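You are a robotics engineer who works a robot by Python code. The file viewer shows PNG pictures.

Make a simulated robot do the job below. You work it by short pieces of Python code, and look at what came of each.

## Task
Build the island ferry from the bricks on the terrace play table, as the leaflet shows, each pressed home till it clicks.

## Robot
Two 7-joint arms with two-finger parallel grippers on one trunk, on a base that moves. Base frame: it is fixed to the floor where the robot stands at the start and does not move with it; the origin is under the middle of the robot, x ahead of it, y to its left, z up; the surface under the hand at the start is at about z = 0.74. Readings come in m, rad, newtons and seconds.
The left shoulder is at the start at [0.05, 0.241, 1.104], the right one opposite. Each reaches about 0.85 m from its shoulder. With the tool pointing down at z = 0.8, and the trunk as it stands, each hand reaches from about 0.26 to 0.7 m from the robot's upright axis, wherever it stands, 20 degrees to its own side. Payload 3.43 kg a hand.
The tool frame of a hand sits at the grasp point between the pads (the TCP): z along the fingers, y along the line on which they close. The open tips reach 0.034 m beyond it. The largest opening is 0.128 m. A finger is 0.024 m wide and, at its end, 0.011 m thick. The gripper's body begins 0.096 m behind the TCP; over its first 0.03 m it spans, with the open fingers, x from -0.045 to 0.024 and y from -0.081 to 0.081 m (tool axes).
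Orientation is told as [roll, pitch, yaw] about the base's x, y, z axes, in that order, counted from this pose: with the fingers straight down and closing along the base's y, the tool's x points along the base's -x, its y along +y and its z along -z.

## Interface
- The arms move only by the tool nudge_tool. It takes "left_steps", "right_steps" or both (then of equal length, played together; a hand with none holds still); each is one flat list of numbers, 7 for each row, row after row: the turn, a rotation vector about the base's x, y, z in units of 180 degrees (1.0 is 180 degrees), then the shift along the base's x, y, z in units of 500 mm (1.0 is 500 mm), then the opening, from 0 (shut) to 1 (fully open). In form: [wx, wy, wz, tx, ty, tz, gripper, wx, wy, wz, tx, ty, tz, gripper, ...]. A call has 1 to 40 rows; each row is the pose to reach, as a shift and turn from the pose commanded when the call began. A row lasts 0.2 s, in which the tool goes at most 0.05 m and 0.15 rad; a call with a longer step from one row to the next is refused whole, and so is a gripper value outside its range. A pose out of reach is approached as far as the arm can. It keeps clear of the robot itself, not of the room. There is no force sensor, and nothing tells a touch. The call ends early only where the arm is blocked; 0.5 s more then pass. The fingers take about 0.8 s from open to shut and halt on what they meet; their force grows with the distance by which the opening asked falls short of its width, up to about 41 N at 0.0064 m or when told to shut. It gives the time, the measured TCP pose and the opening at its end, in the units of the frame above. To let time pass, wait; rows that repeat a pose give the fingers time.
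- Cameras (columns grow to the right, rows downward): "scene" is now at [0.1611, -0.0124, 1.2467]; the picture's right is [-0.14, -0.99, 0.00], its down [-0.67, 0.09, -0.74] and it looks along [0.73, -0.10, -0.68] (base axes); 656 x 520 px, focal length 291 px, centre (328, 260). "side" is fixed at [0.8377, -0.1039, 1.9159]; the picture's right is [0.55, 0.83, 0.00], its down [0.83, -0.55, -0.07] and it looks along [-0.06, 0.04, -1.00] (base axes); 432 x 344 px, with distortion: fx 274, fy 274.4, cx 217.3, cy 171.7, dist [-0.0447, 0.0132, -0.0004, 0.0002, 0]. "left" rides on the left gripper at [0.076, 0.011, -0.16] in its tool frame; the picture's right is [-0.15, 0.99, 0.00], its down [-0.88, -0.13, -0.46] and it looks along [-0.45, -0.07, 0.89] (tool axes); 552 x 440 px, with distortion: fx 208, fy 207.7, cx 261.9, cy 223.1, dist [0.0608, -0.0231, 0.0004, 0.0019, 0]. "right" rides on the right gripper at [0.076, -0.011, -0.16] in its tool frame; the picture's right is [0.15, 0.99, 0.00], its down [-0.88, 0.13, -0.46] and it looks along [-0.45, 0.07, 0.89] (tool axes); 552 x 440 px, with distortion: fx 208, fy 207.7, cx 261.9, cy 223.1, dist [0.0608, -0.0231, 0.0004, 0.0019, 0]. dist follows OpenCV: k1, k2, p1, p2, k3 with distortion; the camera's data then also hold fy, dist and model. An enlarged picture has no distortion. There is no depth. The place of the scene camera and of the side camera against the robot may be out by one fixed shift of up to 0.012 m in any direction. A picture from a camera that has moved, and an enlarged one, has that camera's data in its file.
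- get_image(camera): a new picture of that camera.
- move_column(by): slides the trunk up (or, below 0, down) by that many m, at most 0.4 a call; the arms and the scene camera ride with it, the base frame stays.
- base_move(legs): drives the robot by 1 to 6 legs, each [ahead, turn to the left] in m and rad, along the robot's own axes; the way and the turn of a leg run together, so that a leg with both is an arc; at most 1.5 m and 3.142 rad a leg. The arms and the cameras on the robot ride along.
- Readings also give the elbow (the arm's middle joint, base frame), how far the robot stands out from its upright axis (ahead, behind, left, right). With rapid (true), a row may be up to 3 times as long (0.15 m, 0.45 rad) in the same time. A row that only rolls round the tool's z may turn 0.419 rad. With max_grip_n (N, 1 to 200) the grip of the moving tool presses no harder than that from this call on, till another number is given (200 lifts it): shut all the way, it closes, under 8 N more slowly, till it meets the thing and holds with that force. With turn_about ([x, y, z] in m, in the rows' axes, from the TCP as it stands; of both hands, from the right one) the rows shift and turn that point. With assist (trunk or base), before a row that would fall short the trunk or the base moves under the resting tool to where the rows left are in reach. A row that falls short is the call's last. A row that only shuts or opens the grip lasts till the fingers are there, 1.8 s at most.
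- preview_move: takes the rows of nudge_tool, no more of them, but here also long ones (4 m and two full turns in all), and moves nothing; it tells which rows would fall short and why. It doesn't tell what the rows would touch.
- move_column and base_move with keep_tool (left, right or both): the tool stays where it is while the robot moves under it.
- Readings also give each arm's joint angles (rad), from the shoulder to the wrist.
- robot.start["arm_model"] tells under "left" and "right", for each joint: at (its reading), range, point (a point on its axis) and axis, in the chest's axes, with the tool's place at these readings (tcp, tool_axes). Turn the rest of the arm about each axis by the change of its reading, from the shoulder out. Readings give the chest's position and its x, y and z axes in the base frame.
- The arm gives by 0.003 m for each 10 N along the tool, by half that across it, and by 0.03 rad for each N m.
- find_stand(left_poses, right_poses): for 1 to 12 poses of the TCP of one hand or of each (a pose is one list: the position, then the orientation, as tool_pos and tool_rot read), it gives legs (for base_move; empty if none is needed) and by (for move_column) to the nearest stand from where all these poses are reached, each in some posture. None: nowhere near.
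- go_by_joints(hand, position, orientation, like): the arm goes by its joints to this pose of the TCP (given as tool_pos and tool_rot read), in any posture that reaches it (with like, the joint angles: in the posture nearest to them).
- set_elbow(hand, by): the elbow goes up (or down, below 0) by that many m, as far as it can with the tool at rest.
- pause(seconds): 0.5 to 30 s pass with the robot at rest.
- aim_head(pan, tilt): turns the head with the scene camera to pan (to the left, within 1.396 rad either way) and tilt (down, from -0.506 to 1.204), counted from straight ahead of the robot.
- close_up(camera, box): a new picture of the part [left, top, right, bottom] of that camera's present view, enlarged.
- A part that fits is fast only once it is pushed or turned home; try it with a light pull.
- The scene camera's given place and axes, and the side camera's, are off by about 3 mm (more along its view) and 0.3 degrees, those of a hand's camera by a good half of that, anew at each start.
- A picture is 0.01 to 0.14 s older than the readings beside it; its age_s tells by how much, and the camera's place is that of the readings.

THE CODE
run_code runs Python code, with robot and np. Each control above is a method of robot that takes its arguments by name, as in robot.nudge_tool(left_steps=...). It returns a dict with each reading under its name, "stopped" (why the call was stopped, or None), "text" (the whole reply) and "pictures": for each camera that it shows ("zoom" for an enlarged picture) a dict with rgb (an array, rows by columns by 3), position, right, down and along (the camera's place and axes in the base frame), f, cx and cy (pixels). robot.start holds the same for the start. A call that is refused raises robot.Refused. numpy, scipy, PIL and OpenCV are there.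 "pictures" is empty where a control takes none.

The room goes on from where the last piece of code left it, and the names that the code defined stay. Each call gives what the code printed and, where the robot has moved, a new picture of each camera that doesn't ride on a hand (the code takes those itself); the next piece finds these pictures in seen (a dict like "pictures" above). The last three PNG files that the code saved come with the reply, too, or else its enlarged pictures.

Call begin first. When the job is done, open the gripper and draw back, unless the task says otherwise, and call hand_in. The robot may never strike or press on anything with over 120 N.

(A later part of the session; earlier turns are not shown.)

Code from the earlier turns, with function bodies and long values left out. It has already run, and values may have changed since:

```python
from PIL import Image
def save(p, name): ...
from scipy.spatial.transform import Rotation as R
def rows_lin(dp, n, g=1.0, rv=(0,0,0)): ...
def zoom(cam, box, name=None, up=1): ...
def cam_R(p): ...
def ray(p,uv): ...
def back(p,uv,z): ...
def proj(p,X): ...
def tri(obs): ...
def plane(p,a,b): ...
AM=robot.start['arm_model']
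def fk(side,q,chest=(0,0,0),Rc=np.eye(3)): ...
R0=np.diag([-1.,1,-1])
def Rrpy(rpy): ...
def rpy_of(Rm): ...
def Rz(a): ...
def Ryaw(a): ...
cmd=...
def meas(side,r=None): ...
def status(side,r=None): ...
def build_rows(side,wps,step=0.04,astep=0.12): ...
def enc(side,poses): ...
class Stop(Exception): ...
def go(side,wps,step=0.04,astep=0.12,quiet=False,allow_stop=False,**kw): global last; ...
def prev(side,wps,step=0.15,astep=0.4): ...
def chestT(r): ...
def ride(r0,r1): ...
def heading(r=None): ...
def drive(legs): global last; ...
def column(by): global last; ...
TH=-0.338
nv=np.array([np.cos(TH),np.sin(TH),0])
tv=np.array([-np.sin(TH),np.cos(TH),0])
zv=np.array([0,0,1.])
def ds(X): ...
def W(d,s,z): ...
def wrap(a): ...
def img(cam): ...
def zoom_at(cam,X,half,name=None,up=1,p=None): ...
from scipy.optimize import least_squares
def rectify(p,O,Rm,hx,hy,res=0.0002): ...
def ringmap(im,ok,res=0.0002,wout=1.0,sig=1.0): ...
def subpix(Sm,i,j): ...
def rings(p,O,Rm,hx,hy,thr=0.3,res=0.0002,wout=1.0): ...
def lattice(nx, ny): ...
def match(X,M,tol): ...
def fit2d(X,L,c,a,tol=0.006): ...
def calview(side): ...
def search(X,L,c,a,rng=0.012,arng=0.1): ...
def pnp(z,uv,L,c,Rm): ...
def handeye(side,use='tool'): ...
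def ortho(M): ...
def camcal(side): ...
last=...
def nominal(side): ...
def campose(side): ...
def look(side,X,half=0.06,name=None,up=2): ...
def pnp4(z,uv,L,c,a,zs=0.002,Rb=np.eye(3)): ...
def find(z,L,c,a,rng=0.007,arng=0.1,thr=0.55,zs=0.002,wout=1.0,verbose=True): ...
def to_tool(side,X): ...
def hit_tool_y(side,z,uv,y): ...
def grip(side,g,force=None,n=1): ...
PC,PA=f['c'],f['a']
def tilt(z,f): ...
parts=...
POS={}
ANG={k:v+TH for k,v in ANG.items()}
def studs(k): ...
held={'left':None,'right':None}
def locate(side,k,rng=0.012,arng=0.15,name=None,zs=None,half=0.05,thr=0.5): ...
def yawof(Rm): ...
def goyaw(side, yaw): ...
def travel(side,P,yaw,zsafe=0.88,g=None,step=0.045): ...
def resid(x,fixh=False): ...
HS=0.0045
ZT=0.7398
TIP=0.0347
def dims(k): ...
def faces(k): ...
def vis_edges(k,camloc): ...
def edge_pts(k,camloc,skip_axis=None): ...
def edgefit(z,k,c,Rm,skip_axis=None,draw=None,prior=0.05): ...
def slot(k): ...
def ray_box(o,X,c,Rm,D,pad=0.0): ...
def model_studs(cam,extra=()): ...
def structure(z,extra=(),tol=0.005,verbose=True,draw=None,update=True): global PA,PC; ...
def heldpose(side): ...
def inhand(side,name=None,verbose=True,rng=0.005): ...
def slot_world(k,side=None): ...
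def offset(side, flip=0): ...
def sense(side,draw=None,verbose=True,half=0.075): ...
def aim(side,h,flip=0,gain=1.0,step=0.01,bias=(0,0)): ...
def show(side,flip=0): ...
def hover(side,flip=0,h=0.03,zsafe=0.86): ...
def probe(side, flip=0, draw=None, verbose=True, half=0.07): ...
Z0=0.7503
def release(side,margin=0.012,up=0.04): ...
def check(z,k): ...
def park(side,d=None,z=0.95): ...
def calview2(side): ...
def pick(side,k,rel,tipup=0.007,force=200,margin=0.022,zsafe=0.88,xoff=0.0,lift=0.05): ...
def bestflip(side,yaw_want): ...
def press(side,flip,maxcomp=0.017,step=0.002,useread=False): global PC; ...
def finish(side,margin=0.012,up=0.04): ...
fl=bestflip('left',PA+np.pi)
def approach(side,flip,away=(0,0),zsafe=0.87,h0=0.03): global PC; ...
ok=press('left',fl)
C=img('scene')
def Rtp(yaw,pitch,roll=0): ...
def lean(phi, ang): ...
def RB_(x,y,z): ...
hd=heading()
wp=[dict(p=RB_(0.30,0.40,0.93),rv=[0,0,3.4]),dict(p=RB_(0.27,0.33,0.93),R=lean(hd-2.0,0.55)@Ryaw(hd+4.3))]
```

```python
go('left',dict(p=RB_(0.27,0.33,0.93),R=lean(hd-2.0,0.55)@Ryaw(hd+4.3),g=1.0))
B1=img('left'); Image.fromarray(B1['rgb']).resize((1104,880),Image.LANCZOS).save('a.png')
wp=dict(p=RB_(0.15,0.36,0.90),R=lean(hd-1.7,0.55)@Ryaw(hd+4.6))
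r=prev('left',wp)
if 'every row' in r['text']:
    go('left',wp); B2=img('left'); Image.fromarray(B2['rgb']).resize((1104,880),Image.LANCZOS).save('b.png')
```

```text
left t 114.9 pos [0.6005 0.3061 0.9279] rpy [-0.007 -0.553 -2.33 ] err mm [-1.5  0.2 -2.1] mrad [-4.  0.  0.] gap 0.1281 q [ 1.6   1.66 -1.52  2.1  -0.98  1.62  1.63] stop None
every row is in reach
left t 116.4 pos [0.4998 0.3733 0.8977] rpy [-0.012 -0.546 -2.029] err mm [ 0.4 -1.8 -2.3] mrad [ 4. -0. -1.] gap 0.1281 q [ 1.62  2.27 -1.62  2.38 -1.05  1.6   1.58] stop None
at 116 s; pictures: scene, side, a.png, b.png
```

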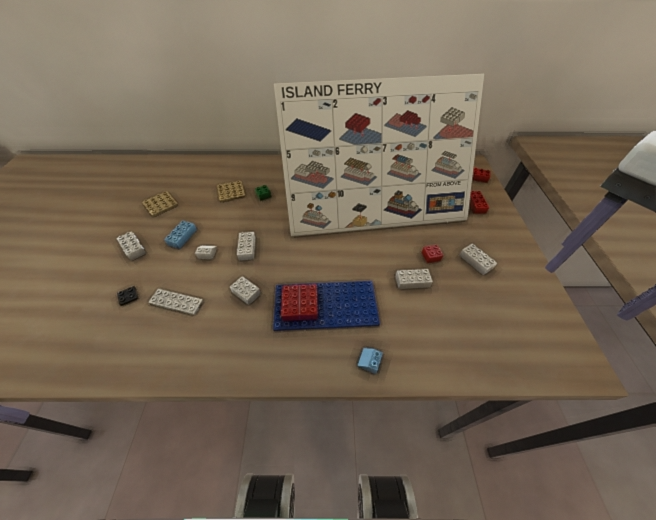

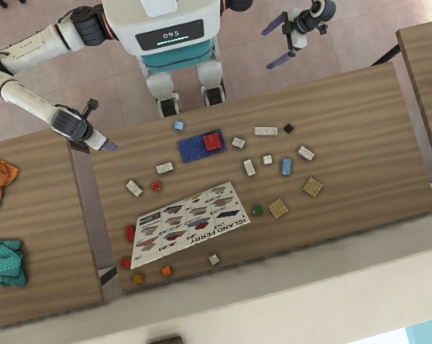

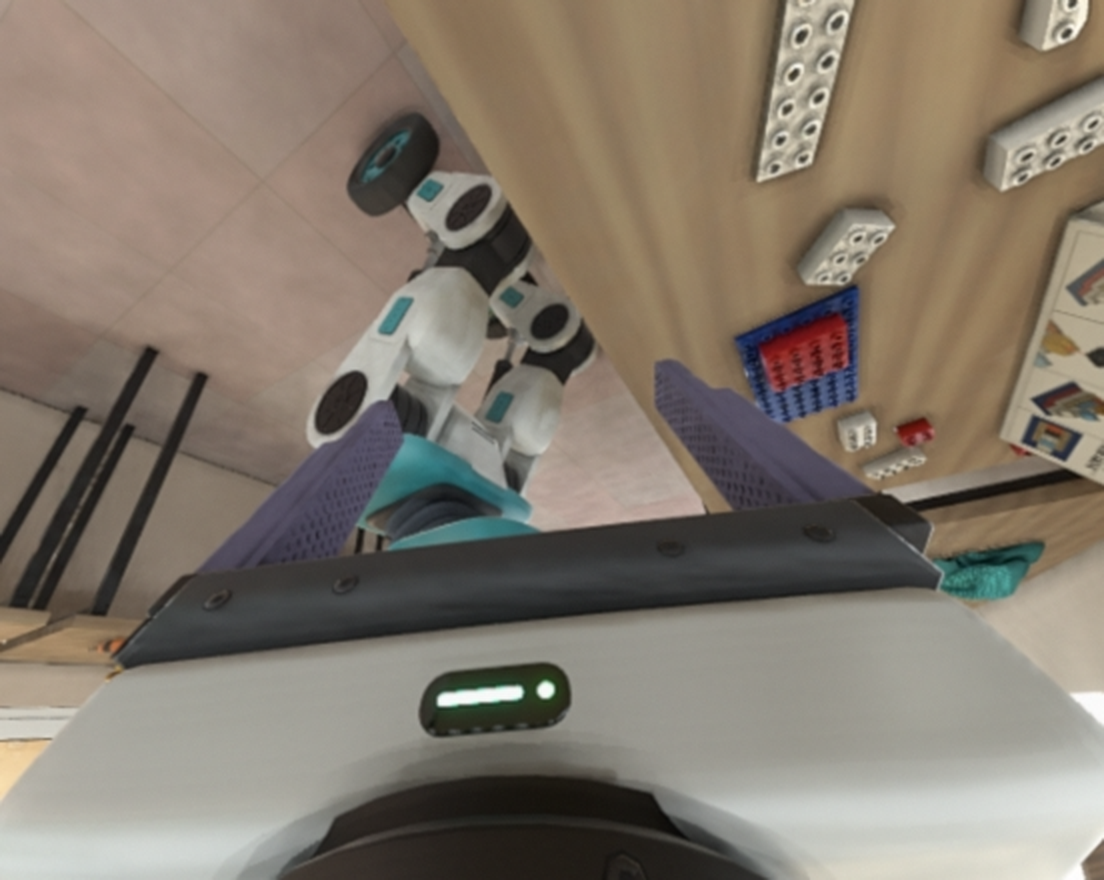

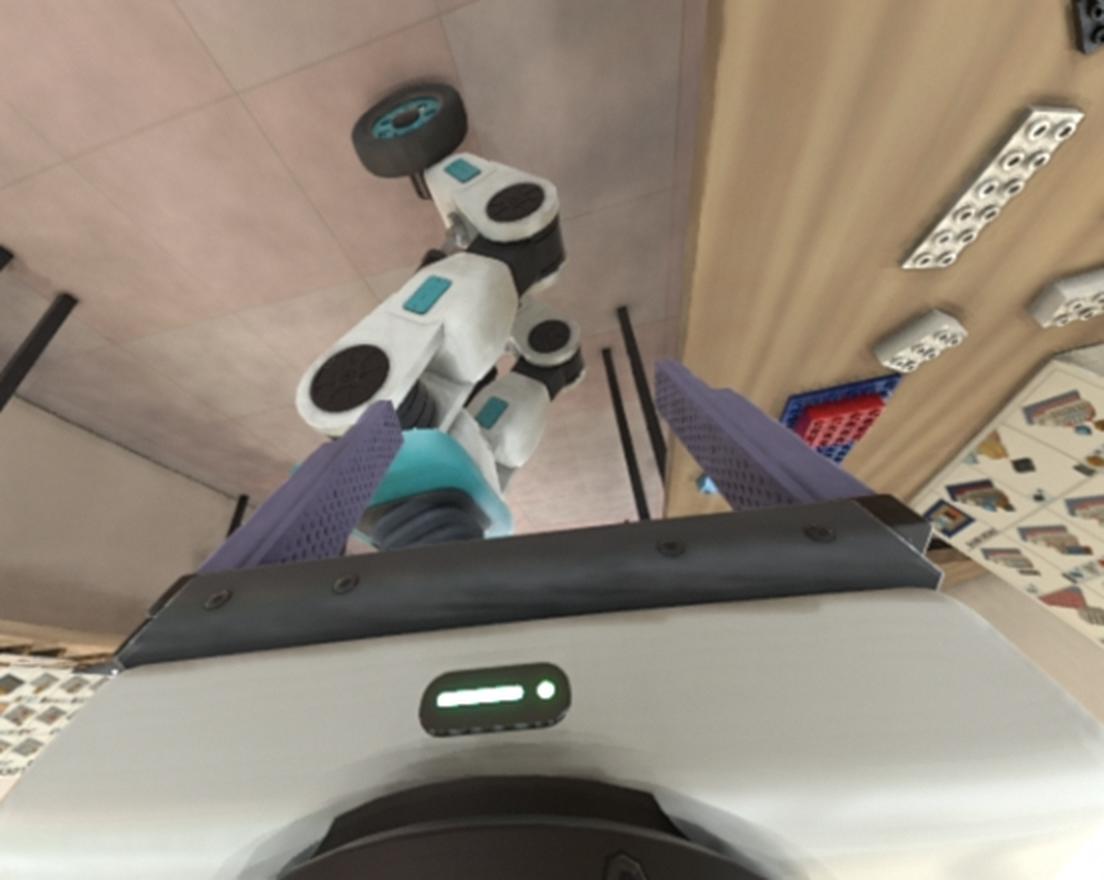

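```python
def toR(X): return Rz(heading()).T@(X-np.array(last['chest position'])*[1,1,0])
for nm,a,b in [('hipL',(340,403),(350,378)),('kneeL',(468,207),(516,202)),('kneeR inner',(550,322),(548,335)),('wheelL',(388,158),(406,117)),('tagL',(397,315),(427,295)),('tagR',(500,407),(491,411))]:
    X,e=tri([(B1,np.array(a)/2),(B2,np.array(b)/2)]); print(nm,toR(X),e)
def hity(p,uv,y):
    d=ray(p,np.array(uv)/2)@Rz(heading()); o=toR(np.array(p['position'])); return o+d*((y-o[1])/d[:,1])[:,None]
print('teal front', hity(B2,[(440,432),(480,470)],0.1),hity(B2,[(513,520)],-0.1), hity(B1,[(530,510)],-0.1),hity(B1,[(450,455)],0.1))
print('knee front', hity(B2,[(557,195)],0.15))
print('thigh front', hity(B2,[(517,300),(470,380)],0.11))
go('left',[dict(p=RB_(0.30,0.40,0.95),R=Ryaw(hd+4.3)),dict(p=RB_(0.33,0.36,0.97),rv=[0,0,-3.0])],astep=0.145)
```

```text
hipL [-0.0801  0.1888  0.6649] [array([-0. , -0.4]), array([-0. ,  0.4])]
kneeL [0.1308 0.1844 0.3987] [array([-0. , -0.3]), array([-0. ,  0.3])]
kneeR inner [ 0.1261 -0.0868  0.3822] [array([-0.1, -0.7]), array([-0.1,  0.7])]
wheelL [-0.0467  0.208   0.0872] [array([-0.3, -1. ]), array([0.1, 1.1])]
tagL [0.0057 0.1847 0.5463] [array([-0. , -0.1]), array([-0. ,  0.1])]
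tagR [ 0.0087 -0.0715  0.5504] [array([-0. , -0.6]), array([-0.1,  0.6])]
teal front [[-0.008   0.1     0.6978]
 [ 0.044   0.1     0.7625]] [[ 0.0308 -0.1     0.7474]] [[ 0.0386 -0.1     0.7596]] [[0.0361 0.1    0.7477]]
knee front [[0.1885 0.15   0.3463]]
thigh front [[0.1068 0.11   0.5023]
 [0.0355 0.11   0.6323]]
left t 122.5 pos [0.668  0.3131 0.9707] rpy [ 0.001 -0.002  0.954] err mm [-0.5 -0.6  0.7] mrad [ 2. -0.  2.] gap 0.1281 q [ 1.51  1.43 -1.16  2.18 -1.37  1.87 -1.06] stop None
at 122 s; pictures: scene, side
```

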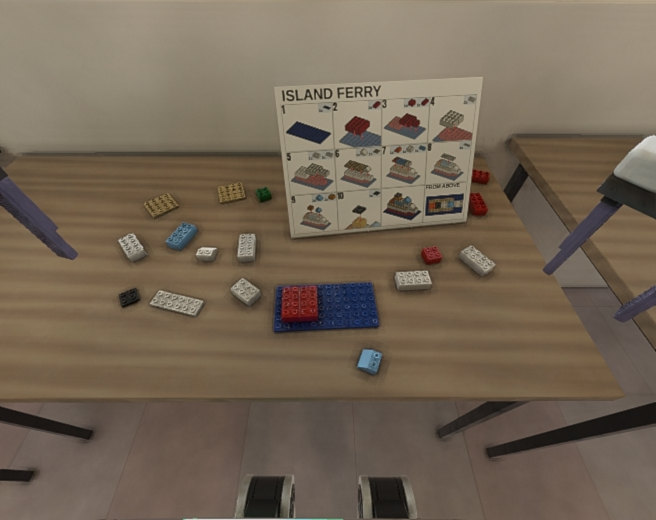

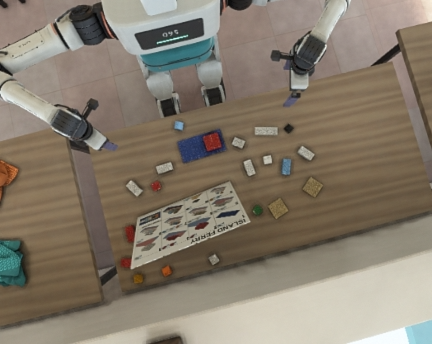

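```python
print(last['chest position'],last['trunk travel left (down, up)'])
go('right',dict(p=RB_(0.30,-0.29,0.97)))
def here(): c=ds(last['chest position']); return c[0],c[1],wrap(heading()-TH)
def legs_to(d,s,rel,pre=0.2):
    d0,s0,h0=here(); pd,ps=d-pre*np.cos(rel),s-pre*np.sin(rel)
    a=np.arctan2(ps-s0,pd-d0); L=np.hypot(ps-s0,pd-d0)
    if abs(wrap(a-h0))+abs(wrap(rel-a))>abs(wrap(a+np.pi-h0))+abs(wrap(rel-a-np.pi)): a=wrap(a+np.pi); L=-L
    return [[0,wrap(a-h0)],[L,0],[0,wrap(rel-a)]]
lg=legs_to(0.30,0.0,0.75,0.22); print(lg)
drive(lg); print(here())
drive([[0.16,0]]); print(here())
last=robot.aim_head(pan=-0.75,tilt=1.1)
```

```text
[0.234, 0.0885, 1.1108] [-0.283, 0.118]
right t 123.4 pos [ 0.4192 -0.2891  0.9704] rpy [ 0.003 -0.006 -1.251] err mm [ 2.1 -2.6  0.4] mrad [-5. -5. -3.] gap 0.0766 q [ 2.13  1.32 -1.78  2.35 -1.25  1.71 -1.2 ] stop None
[[0, np.float64(1.4138597271116478)], [np.float64(-0.31547654199146413), 0], [0, np.float64(-0.6536696817017358)]]
base None [0.0802, -0.186, 0.4] [0.0828, -0.1856, 1.1116] ds [ 0.1397 -0.1476  1.1116] hd 0.3992 out [0.412, 0.28, 0.61, 0.599]
(np.float64(0.13966028582369205), np.float64(-0.1476421503624376), np.float64(0.7372452447624469))
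base None [0.2297, -0.1252, 0.401] [0.2283, -0.1235, 1.1123] ds [ 0.2563 -0.0408  1.1123] hd 0.401 out [0.412, 0.28, 0.61, 0.599]
(np.float64(0.2563354430442037), np.float64(-0.040807850216983924), np.float64(0.7389526275847333))
at 134 s; pictures: scene, side
```

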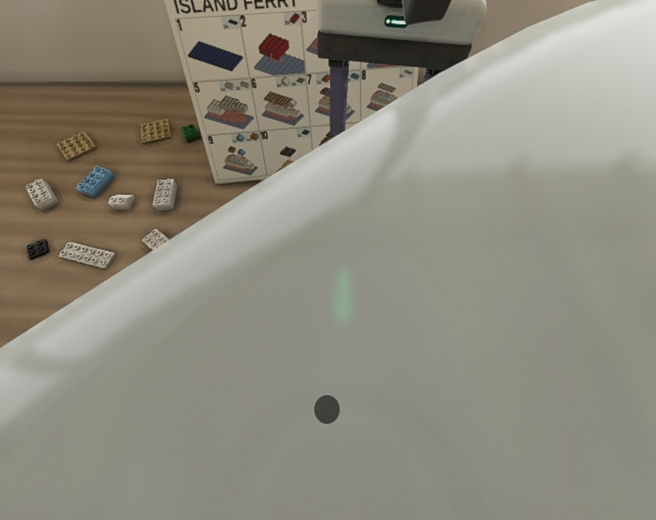

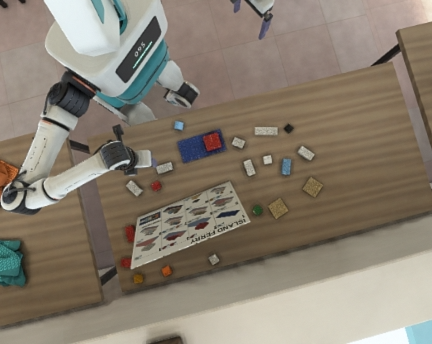

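```python
last=robot.aim_head(pan=-0.7,tilt=0.55)
status('left'); print(ds(cmd['left']['p']))
y0=yawof(cmd['left']['R']); dy=(TH-np.pi/2-y0)%(2*np.pi); print(dy)
go('left',dict(p=W(0.42,0.33,0.95),rv=[0,0,dy-0.5]),astep=0.145)
wp=dict(p=W(0.42,0.30,0.93),R=lean(TH-np.pi/2,0.4)@Ryaw(TH-np.pi/2-0.3))
r=prev('left',wp)
if 'every row' in r['text']:
    go('left',wp); B2=img('left'); Image.fromarray(B2['rgb']).resize((1104,880),Image.LANCZOS).save('b.png')
```

```text
left t 135.3 pos [0.3919 0.3357 0.9699] rpy [ 0.003 -0.002  1.701] err mm [-1.2 -1.6 -1.6] mrad [2. 3. 0.] gap 0.1281 q [ 1.51  1.43 -1.16  2.18 -1.37  1.87 -1.06] stop None
[0.259  0.4485 0.9715]
2.6735303479532897
left t 138.8 pos [0.5042 0.1693 0.9493] rpy [-0.002 -0.003 -2.407] err mm [-1.5 -2.8 -0.7] mrad [-1.  4.  2.] gap 0.1281 q [ 1.55  0.77 -1.32  2.1  -1.45  1.79  1.68] stop None
every row is in reach
left t 140.0 pos [0.4948 0.1428 0.9288] rpy [ 0.129 -0.384 -2.231] err mm [-0.9 -1.  -1.2] mrad [-5. -2.  4.] gap 0.1281 q [ 1.39  0.86 -1.25  2.   -1.24  1.62  1.69] stop None
at 140 s; pictures: scene, side, b.png
```

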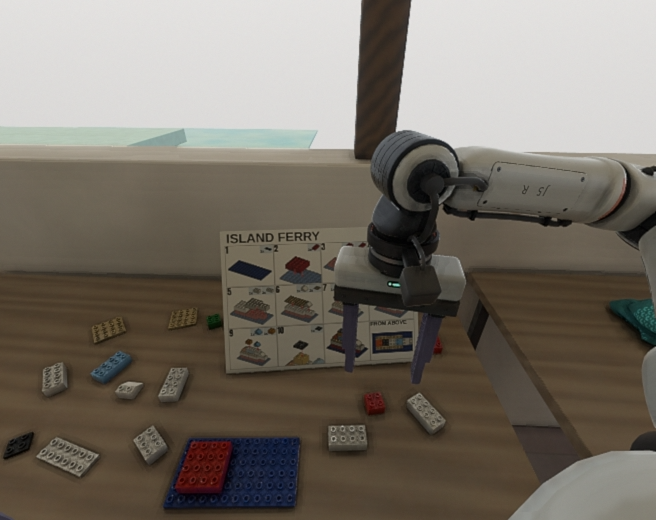

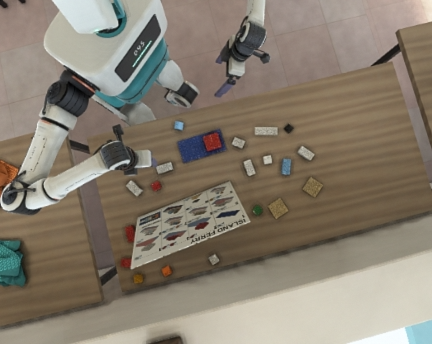

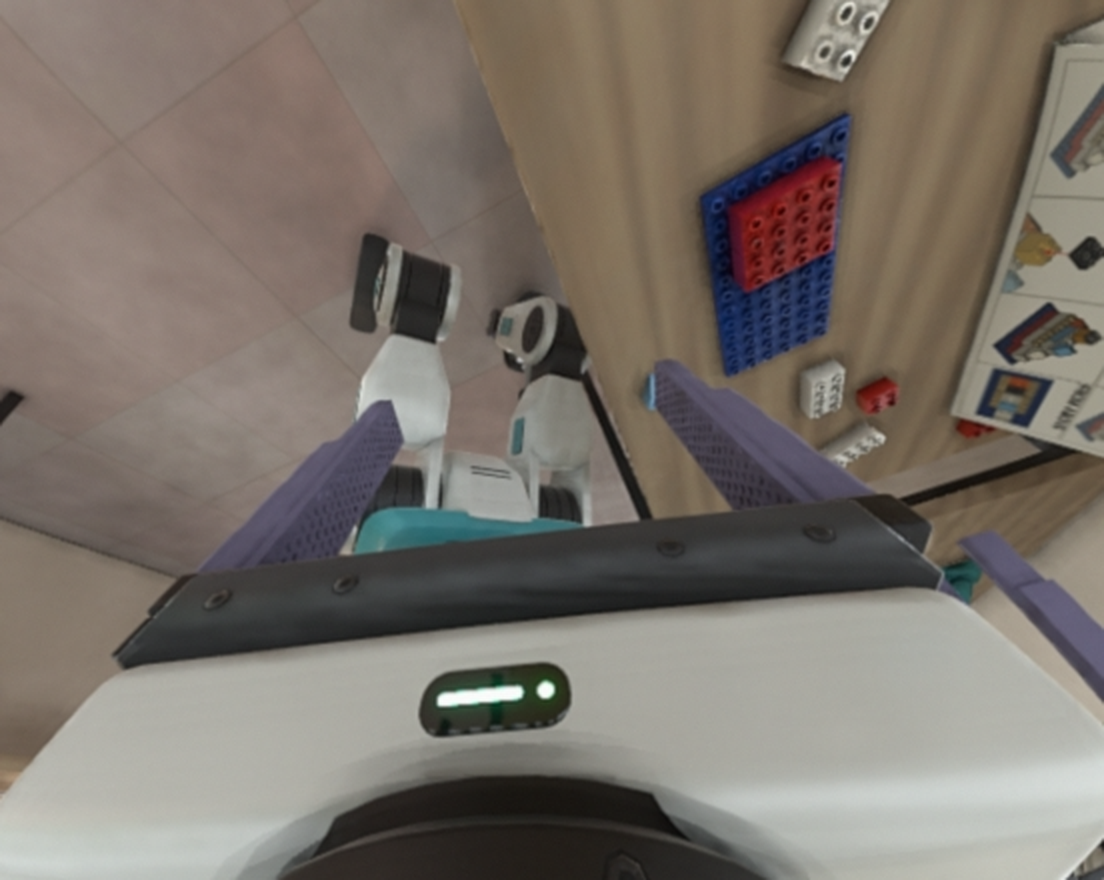

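```python
drive([[0.07,0]]); print(here())
B2=img('left'); Image.fromarray(B2['rgb']).resize((1104,880),Image.LANCZOS).save('b.png')
# --- clearance model
LBL,LBR=W(0.806,0.241,0.74),W(0.860,-0.185,0.74); LTR,LTL=np.array([0.895,-0.484,1.005]),np.array([0.984,-0.073,1.008])
print(ds(LTR),ds(LTL))
def rect_box(BL,BR,TL,thick):
    ex=BR-BL; Lx=np.linalg.norm(ex); ex=ex/Lx; ey=TL-BL; ey-=ex*(ey@ex); Ly=np.linalg.norm(ey); ey/=Ly; ez=np.cross(ex,ey)
    if ez@nv<0: ez=-ez
    return (BL+ex*Lx/2+ey*Ly/2+ez*thick/2,np.c_[ex,ey,ez],np.array([Lx,Ly,thick])/2)
OBS={'leaflet':rect_box(LBL,LBR,LTL,0.008),'wall':(W(1.26,0,0.55),np.c_[nv,tv,zv],np.array([0.1,2,0.55])),'post':(W(1.25,-0.16,1.5),np.c_[nv,tv,zv],np.array([0.06,0.08,0.5])),
'table':(W(0.805,0.39,0.72),np.c_[nv,tv,zv],np.array([0.345,0.72,0.02])),'table2':(W(0.82,-1.0,0.72),np.c_[nv,tv,zv],np.array([0.44,0.6,0.03]))}
def sdf(X,b):
    q=np.abs((X-b[0])@b[1])-b[2]; return np.linalg.norm(np.maximum(q,0),axis=1)+np.minimum(q.max(1),0)
def boxpts(x0,x1,y0,y1,z0,z1,st=0.012):
    g=[np.linspace(a,b,max(2,int(np.ceil((b-a)/st))+1)) for a,b in ((x0,x1),(y0,y1),(z0,z1))]
    P=np.array(np.meshgrid(*g,indexing='ij')).reshape(3,-1).T
    on=np.isclose(P[:,0],x0)|np.isclose(P[:,0],x1)|np.isclose(P[:,1],y0)|np.isclose(P[:,1],y1)|np.isclose(P[:,2],z0)|np.isclose(P[:,2],z1); return P[on]
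def toolpts(side,gap):
    sg=-1 if side=='right' else 1; h=gap/2
    F=np.vstack([boxpts(-.012,.012,h,h+.011,0,.034),boxpts(-.012,.012,-h-.011,-h,0,.034),boxpts(-.013,.013,h,h+.021,-.096,0),boxpts(-.013,.013,-h-.021,-h,-.096,0)])
    Bd=boxpts(-.045,.026,-max(.081,h+.021),max(.081,h+.021),-.16,-.096)
    Cm=boxpts(.04,.10,sg*.011-.025,sg*.011+.025,-.20,-.14)
    return F,Bd,Cm
def clearance(side,q=None,pose=None,gap=0.06,chest=None,skip=()):
    ch,A=chest or chestT(last); out={}
    if q is not None: p,Rm,J=fk(side,q,ch,A)
    if pose is not None: p,Rm=pose
    F,Bd,Cm=toolpts(side,gap)
    items=[('finger',F@Rm.T+p,0),('body',Bd@Rm.T+p,0),('cam',Cm@Rm.T+p,0),('wrist',p+np.linspace(-.17,-.236,5)[:,None]*Rm[:,2],0.048)]
    if q is not None:
        items+=[('fore',J[5]+np.linspace(0,1,16)[:,None]*(J[3]-J[5]),0.055),('upper',J[3]+np.linspace(0,1,12)[:,None]*(J[1]-J[3]),0.065)]
    for on,b in OBS.items():
        if on in skip: continue
        for nm,P,rad in items:
            if on=='table' and nm=='finger': continue
            out[on+'/'+nm]=sdf(P,b).min()-rad
    return out
def worst(cl,n=3): return [(k,round(float(v),3)) for k,v in sorted(cl.items(),key=lambda kv:kv[1])[:n]]
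def ik(side,p,Rm,q0,chest=None,wreg=0.003):
    ch,A=chest or chestT(last); lo,hi=np.array(AM[side]['range']).T; q0=np.clip(q0,lo+0.06,hi-0.06)
    def res(q):
        pp,RR,J=fk(side,q,ch,A); return np.r_[pp-p,0.2*R.from_matrix(RR@Rm.T).as_rotvec(),wreg*(q-q0)]
    s=least_squares(res,q0,bounds=(lo+0.05,hi-0.05),max_nfev=40); return s.x,np.linalg.norm(s.fun[:6])
q=np.array(last['right_joint angles']); print(worst(clearance('right',q,gap=0.08)))
Sx=img('side')
for nm,P in [('look1',(W(0.98,-0.36,0.88),lean(TH+0.8,0.6)@Ryaw(TH-4.71+0.0))),('look2',(W(1.0,-0.33,0.88),lean(TH+0.9,0.8)@Ryaw(TH-1.57)))]:
    for q7 in (-2,0,2):
        q0=q.copy(); q0[6]=q7; qq,e=ik('right',P[0],P[1],q0); print(nm,qq.round(2),round(e,4),worst(clearance('right',qq,gap=0.08)))
```

```text
base stopped in leg 1: the robot was blocked (the scanner: something stands in the base's way); the commanded pose is now the measured one [0.241, -0.1166, 0.402] [0.2407, -0.1177, 1.1195] ds [ 0.2661 -0.0312  1.1195] hd 0.401 out [0.487, 0.28, 0.53, 0.599]
(np.float64(0.2661105626716805), np.float64(-0.031224164273229393), np.float64(0.7389526275847333))
[ 1.0049 -0.1598  1.005 ] [0.9525 0.2574 1.008 ]
[('leaflet/finger', 0.209), ('leaflet/body', 0.236), ('leaflet/wrist', 0.282)]
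look1 [ 0.02  2.08 -1.16  1.31 -2.81 -0.75 -2.45] 0.0004 [('table2/finger', 0.09), ('wall/finger', 0.119), ('wall/body', 0.142)]
look1 [ 0.02  2.08 -1.16  1.31 -2.81 -0.75 -2.45] 0.0004 [('table2/finger', 0.09), ('wall/finger', 0.119), ('wall/body', 0.142)]
look1 [ 2.09  2.02 -1.9   1.31 -1.4   1.21  1.57] 0.0001 [('table2/finger', 0.09), ('wall/finger', 0.119), ('wall/body', 0.141)]
look2 [ 2.15  2.   -2.03  1.23 -1.14  1.09 -1.72] 0.0001 [('wall/finger', 0.098), ('table2/finger', 0.116), ('leaflet/finger', 0.124)]
look2 [ 2.35  2.04 -2.06  1.23 -1.3   1.18 -1.68] 0.0002 [('wall/finger', 0.098), ('table2/finger', 0.116), ('leaflet/finger', 0.124)]
look2 [ 2.44  2.07 -2.08  1.23 -1.37  1.23 -1.67] 0.0004 [('wall/finger', 0.098), ('table2/finger', 0.116), ('leaflet/finger', 0.124)]
at 142 s; pictures: scene, side, b.png
```

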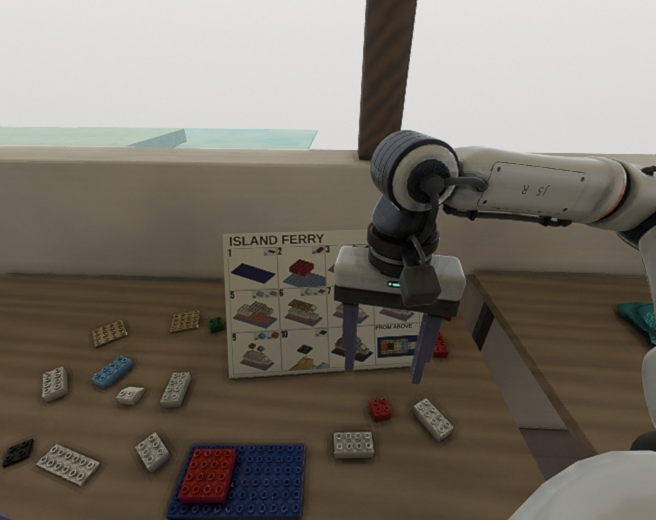

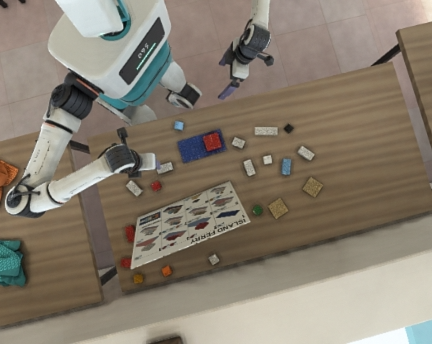

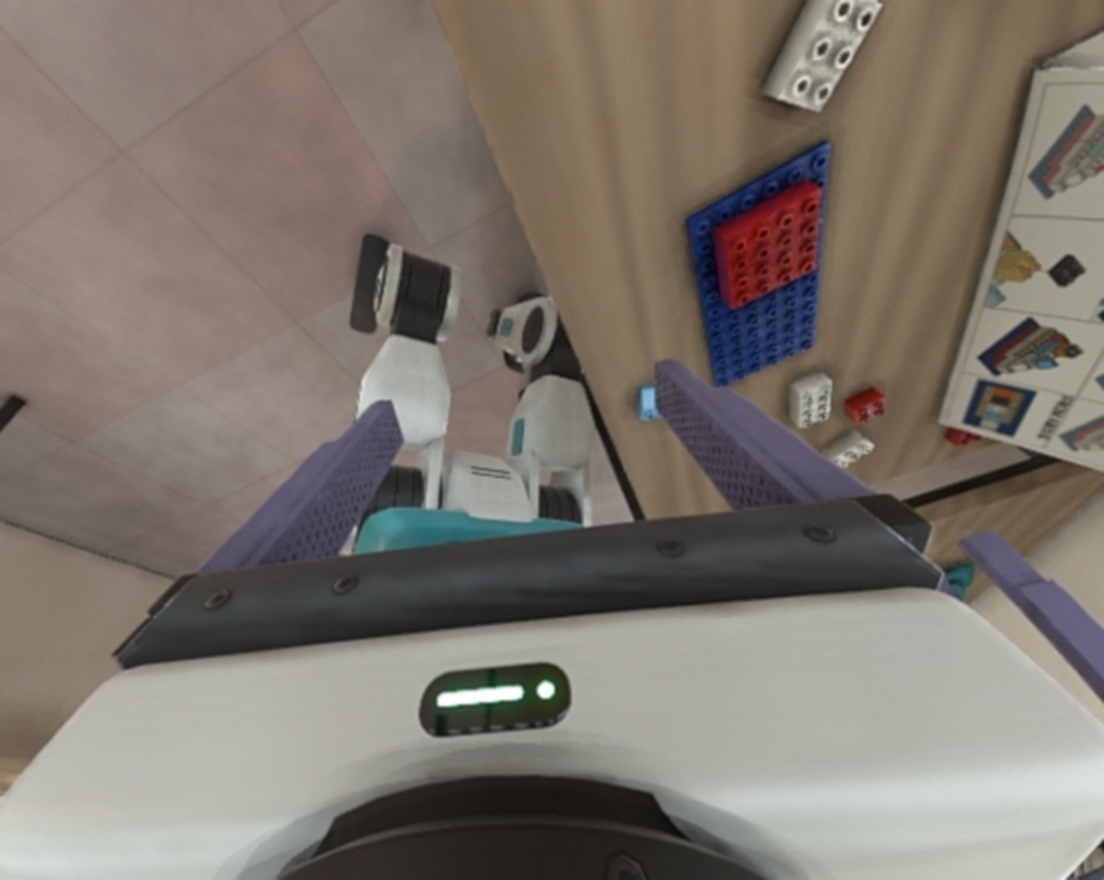

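```python
def resync(side):
    p,Rm=meas(side); e=R.from_matrix(Rm@cmd[side]['R'].T).as_rotvec(); print('resync',side,(p-cmd[side]['p']).round(4),e.round(4))
    cmd[side]['p']=(p+cmd[side]['p'])/2 if np.linalg.norm(p-cmd[side]['p'])<0.002 else p
    cmd[side]['R']=R.from_rotvec(e*(0.6 if np.linalg.norm(e)<0.012 else 1)).as_matrix()@cmd[side]['R']
resync('left'); resync('right')
go('left',dict(p=W(0.36,0.42,0.97),R=Ryaw(TH-2.2)))
go('left',dict(p=RB_(0.33,0.33,0.97),rv=[0,0,-1.8]),astep=0.145)
# survey from the side camera, tied to the hand frame by the plate
def side_fit(k,rng=0.015):
    Sx=img('side'); c=POS[k].copy(); c[2]=ZT+parts[k][2]+HS; u,v=proj(Sx,c)[0]; zz=zoom('side',[u-36,v-28.5,u+36,v+28.5])
    return find(zz,studs(k),c,ANG[k],rng,0.15,thr=0.35,zs=0.0001,verbose=False)
for k in ['w1','w2','red22','redC','redD','yellow','oslope','w22','tan1','tan2','w3','w4','w23','lb24','wslope','wplate','black','lbslope']:
    f=side_fit(k)
    if f: print(k,ds(f['c']).round(4),'rel',round(wrap(f['a']-TH),3),f['n'],'old',ds(POS[k])[:2].round(4))
def grasp_pose(c,yaw,tilt,k,tipup=0.004):
    # tilt>0: the wrist leans to the camera's side; the pads' middle sits over the part's middle
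    Rm=Ryaw(yaw)@R.from_euler('y',-tilt).as_matrix()
    low=min((Rm@np.array([x,0,TIP]))[2] for x in (-.012,.012)); zt=ZT+tipup-low
    padz=min(ZT+parts[k][2]*0.6,zt+Rm[2,2]*(TIP-0.004)); l=(padz-zt)/Rm[2,2]
    p=np.array([c[0],c[1],0])-Rm[:,2]*l; p[2]=zt
    return p,Rm
print(grasp_pose(POS['redC'],0,0.3,'redC'))
qn=np.array(last['right_joint angles'])
def scan(k,rels,tilts,gap,chest=None,side='right',qn=qn,tipup=0.004):
    for rel in rels:
        for tl in tilts:
            p,Rm=grasp_pose(POS[k],ANG[k]+rel,tl,k,tipup); best=None
            for q7 in (-2,0,2):
                q0=qn.copy(); q0[6]=q7; qq,e=ik(side,p,Rm,q0,chest)
                if best is None or e+0.001*abs(qq[4]-qn[4])<best[0]: best=(e+0.001*abs(qq[4]-qn[4]),qq,e)
            print(k,round(rel,2),tl,best[1].round(2),'err',round(best[2],3),worst(clearance(side,best[1],gap=gap,chest=chest)))
scan('redC',[np.pi/2],[0,0.2,0.35],0.085); scan('redC',[-np.pi/2],[0,-0.2,-0.35],0.085)
scan('redD',[np.pi/2,-np.pi/2],[0,0.3,-0.3],0.085)
```

```text
resync left [-0.0003 -0.0015 -0.0025] [-0.003  -0.0009  0.0028]
resync right [ 0.003  -0.0021 -0.0021] [-0.0022  0.0023 -0.004 ]
left t 143.9 pos [0.4785 0.2758 0.9698] rpy [ 0.006 -0.002 -2.539] err mm [-0.4 -1.1 -0.2] mrad [-6. -2. -1.] gap 0.1281 q [ 1.51  1.09 -1.19  2.11 -1.42  1.86  1.24] stop None
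left t 147.0 pos [0.4153 0.3158 0.9699] rpy [ 0.002 -0.003  1.941] err mm [-0.6  0.9 -0.1] mrad [ 2.  3. -4.] gap 0.1281 q [ 1.39  1.35 -1.06  2.23 -1.4   1.86 -0.71] stop None
w1 [ 0.6781 -0.016   0.7635] rel -1.503 7 old [ 0.6791 -0.0157]
w2 [ 0.7298 -0.1615  0.7635] rel 0.58 8 old [ 0.726  -0.1577]
red22 [ 0.744  -0.0685  0.7635] rel 0.217 4 old [ 0.7446 -0.0662]
redC [ 0.9132 -0.2197  0.7635] rel 0.013 8 old [ 0.9097 -0.2139]
redD [ 1.0237 -0.2711  0.7635] rel 1.232 6 old [ 1.0242 -0.2671]
yellow [ 1.1013 -0.233   0.7635] rel -0.102 4 old [ 1.1009 -0.2295]
oslope [ 1.1    -0.1088  0.7635] rel -2.867 2 old [ 1.0978 -0.1044]
w22 [1.1012 0.0947 0.7635] rel 0.333 4 old [1.0974 0.0967]
tan1 [0.9124 0.5787 0.7507] rel 0.729 16 old [0.9123 0.5791]
tan2 [0.9628 0.4112 0.7507] rel 0.328 16 old [0.9569 0.4117]
w3 [0.7655 0.335  0.7635] rel 0.107 8 old [0.7671 0.3324]
w4 [0.765  0.5867 0.7635] rel 0.72 8 old [0.7649 0.5842]
w23 [0.6502 0.3169 0.7635] rel 0.918 6 old [0.6528 0.314 ]
lb24 [0.7997 0.489  0.7635] rel -0.345 8 old [0.8025 0.4897]
wslope [0.7515 0.4194 0.7635] rel -0.058 2 old [0.7489 0.4161]
wplate [0.6287 0.4479 0.7507] rel 1.32 12 old [0.6298 0.4459]
black [0.6415 0.5459 0.7507] rel 0.553 4 old [0.6413 0.5461]
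lbslope [0.515  0.0863 0.7635] rel 1.175 2 old [0.52   0.0881]
(array([ 0.7783, -0.5035,  0.7805]), array([[-0.9553,  0.    ,  0.2955],
       [ 0.    ,  1.    ,  0.    ],
       [-0.2955,  0.    , -0.9553]]))
redC 1.57 0 [ 1.71  1.57 -2.06  1.58 -1.57  1.22  2.32] err 0.0 [('leaflet/body', -0.003), ('leaflet/finger', 0.018), ('leaflet/wrist', 0.022)]
redC 1.57 0.2 [ 1.76  1.67 -2.1   1.54 -1.4   1.12  2.11] err 0.0 [('leaflet/finger', 0.017), ('leaflet/body', 0.02), ('leaflet/wrist', 0.05)]
redC 1.57 0.35 [ 1.81  1.73 -2.16  1.48 -1.23  1.07  1.93] err 0.0 [('leaflet/finger', 0.017), ('leaflet/body', 0.04), ('leaflet/wrist', 0.074)]
redC -1.57 0 [ 1.71  1.57 -2.06  1.58 -1.57  1.22 -0.82] err 0.0 [('leaflet/body', 0.012), ('leaflet/finger', 0.018), ('leaflet/wrist', 0.022)]
redC -1.57 -0.2 [ 1.75  1.67 -2.09  1.54 -1.4   1.12 -1.03] err 0.0 [('leaflet/finger', 0.017), ('leaflet/cam', 0.036), ('leaflet/body', 0.038)]
redC -1.57 -0.35 [ 1.77  1.73 -2.13  1.48 -1.22  1.06 -1.22] err 0.0 [('leaflet/finger', 0.017), ('leaflet/cam', 0.043), ('leaflet/body', 0.058)]
redD 1.57 0 [ 1.51  1.27 -1.98  0.82 -1.26  1.23  0.59] err 0.0 [('leaflet/body', 0.029), ('wall/cam', 0.03), ('leaflet/fore', 0.047)]
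redD 1.57 0.3 [ 1.29  0.97 -1.67  0.14 -1.2   1.56  0.23] err 0.027 [('wall/cam', 0.004), ('leaflet/body', 0.046), ('wall/fore', 0.047)]
redD 1.57 -0.3 [ 1.66  1.49 -2.06  1.35 -1.75  1.01  1.05] err 0.0 [('leaflet/body', -0.003), ('leaflet/wrist', 0.028), ('leaflet/fore', 0.031)]
redD -1.57 0 [ 1.49  1.27 -1.94  0.82 -1.28  1.23 -2.55] err 0.0 [('leaflet/body', 0.046), ('leaflet/fore', 0.047), ('leaflet/cam', 0.05)]
redD -1.57 0.3 [ 1.67  1.49 -2.07  1.35 -1.75  1.01 -2.09] err 0.0 [('leaflet/body', 0.003), ('leaflet/wrist', 0.028), ('leaflet/fore', 0.031)]
redD -1.57 -0.3 [ 1.29  0.98 -1.64  0.15 -1.22  1.56 -2.91] err 0.027 [('wall/body', 0.046), ('wall/fore', 0.047), ('wall/wrist', 0.054)]
at 147 s; pictures: scene, side, 388_zoom.png, 390_zoom.png, 392_zoom.png
```

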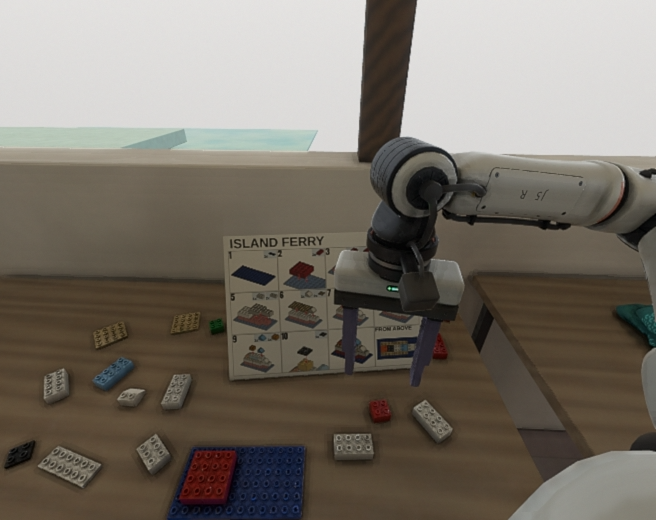

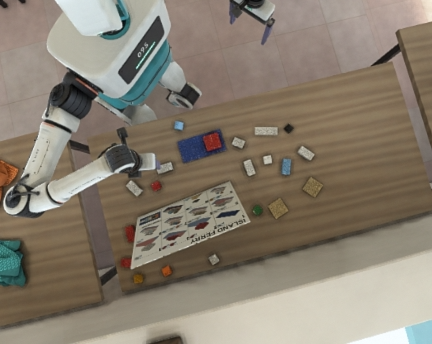

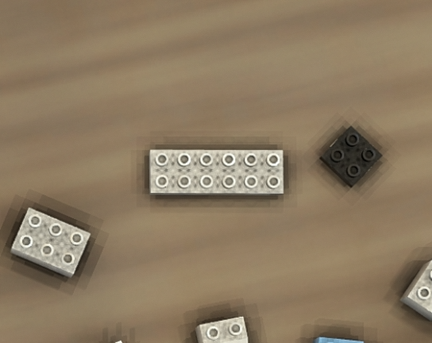

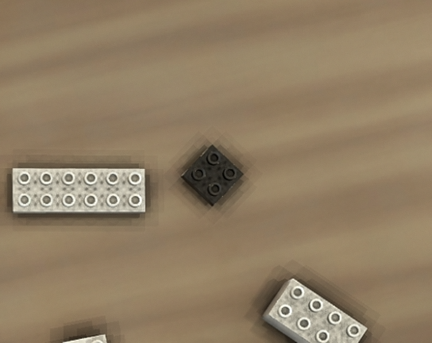

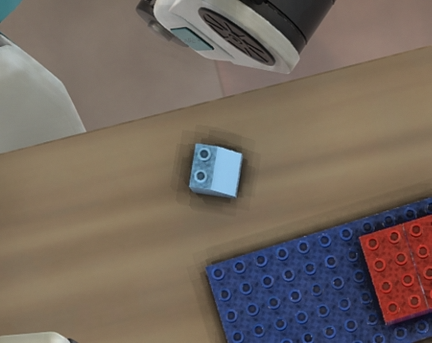

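```python
for k in ['w1','w2','red22','redC','redD','yellow','oslope','w22','tan1','tan2','w3','w4','w23','lb24','wslope','wplate','black','lbslope']:
    f=side_fit(k); POS[k]=f['c']+W(0.003,0.002,0); ANG[k]=f['a']
def sgo(side,wps,minc=0.012,step=0.03,skip=(),verbose=True,seg=3):
    if isinstance(wps,dict): wps=[wps]
    poses=build_rows(side,wps,step,0.12); wmin=(9,'')
    # dry run
    q=np.array(last[side+'_joint angles'])
    for p,Rm,g in poses:
        q,e=ik(side,p,Rm,q); cl=worst(clearance(side,q,(p,Rm),gap=max(g*0.128,held[side]['w'] if held[side] else 0),skip=skip),1)[0]
        if e>0.004 or cl[1]<minc: raise Stop('dry run: at %s err %.3f %s q %s'%(ds(p).round(3),e,cl,q.round(2)))
    for i in range(0,len(poses),seg):
        ch=poses[i:i+seg]; q=np.array(last[side+'_joint angles'])
        for p,Rm,g in ch:
            q,e=ik(side,p,Rm,q); cl=worst(clearance(side,q,(p,Rm),gap=max(g*0.128,held[side]['w'] if held[side] else 0),skip=skip),1)[0]
            if cl[1]<minc: raise Stop('clearance ahead: at %s %s'%(ds(p).round(3),cl))
        r=robot.preview_move(**{side+'_steps':enc(side,ch)})
        if 'every row' not in r['text']: raise Stop(r['text'])
        go(side,[dict(p=p,R=Rm,g=g) for p,Rm,g in ch],step=0.05,astep=0.15,quiet=True)
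        cl=worst(clearance(side,np.array(last[side+'_joint angles']),meas(side),gap=last[side+'_finger_gap'],skip=skip),1)[0]
        wmin=min(wmin,(cl[1],cl[0]))
    if verbose: status(side); print('   least clearance',wmin,'elbow',ds(last[side+'_elbow']).round(3),'chest z',last['chest position'][2])
yw=ANG['redD']-np.pi/2
sgo('right',[dict(p=W(0.82,-0.33,0.87),R=Ryaw(yw),g=0.67),dict(p=W(0.98,-0.32,0.84))])
p=img('right'); Image.fromarray(p['rgb']).resize((1104,880),Image.LANCZOS).save('a.png')
locate('right','redD',name='b.png')
```

```text
right t 153.2 pos [ 0.8175 -0.6265  0.8406] rpy [-0.003  0.002 -0.676] err mm [-0.9  0.4  0.6] mrad [-1.  3.  0.] gap 0.0853 q [ 1.8   1.57 -1.98  1.14 -1.5   1.41 -2.5 ] stop None
   least clearance (0.062, 'table2/finger') elbow [ 0.689 -0.391  1.12 ] chest z 1.1245
  found [ 0.8788 -0.5946  0.7654] ds [ 1.0262 -0.2696] a 0.8939 n 2 / 8 rms px 0.01 minsc 0.55
Traceback (most recent call last):
  File "code40", line 26, in <module>
    locate('right','redD',name='b.png')
    ~~~~~~^^^^^^^^^^^^^^^^^^^^^^^^^^^^^
  File "code21", line 18, in locate
    save(z,'fail.png'); raise Stop('not found '+k)
                        ^^^^^^^^^^^^^^^^^^^^^^^^^^
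Stop: not found redD
at 153 s; pictures: scene, side, a.png, b.png, fail.png
```

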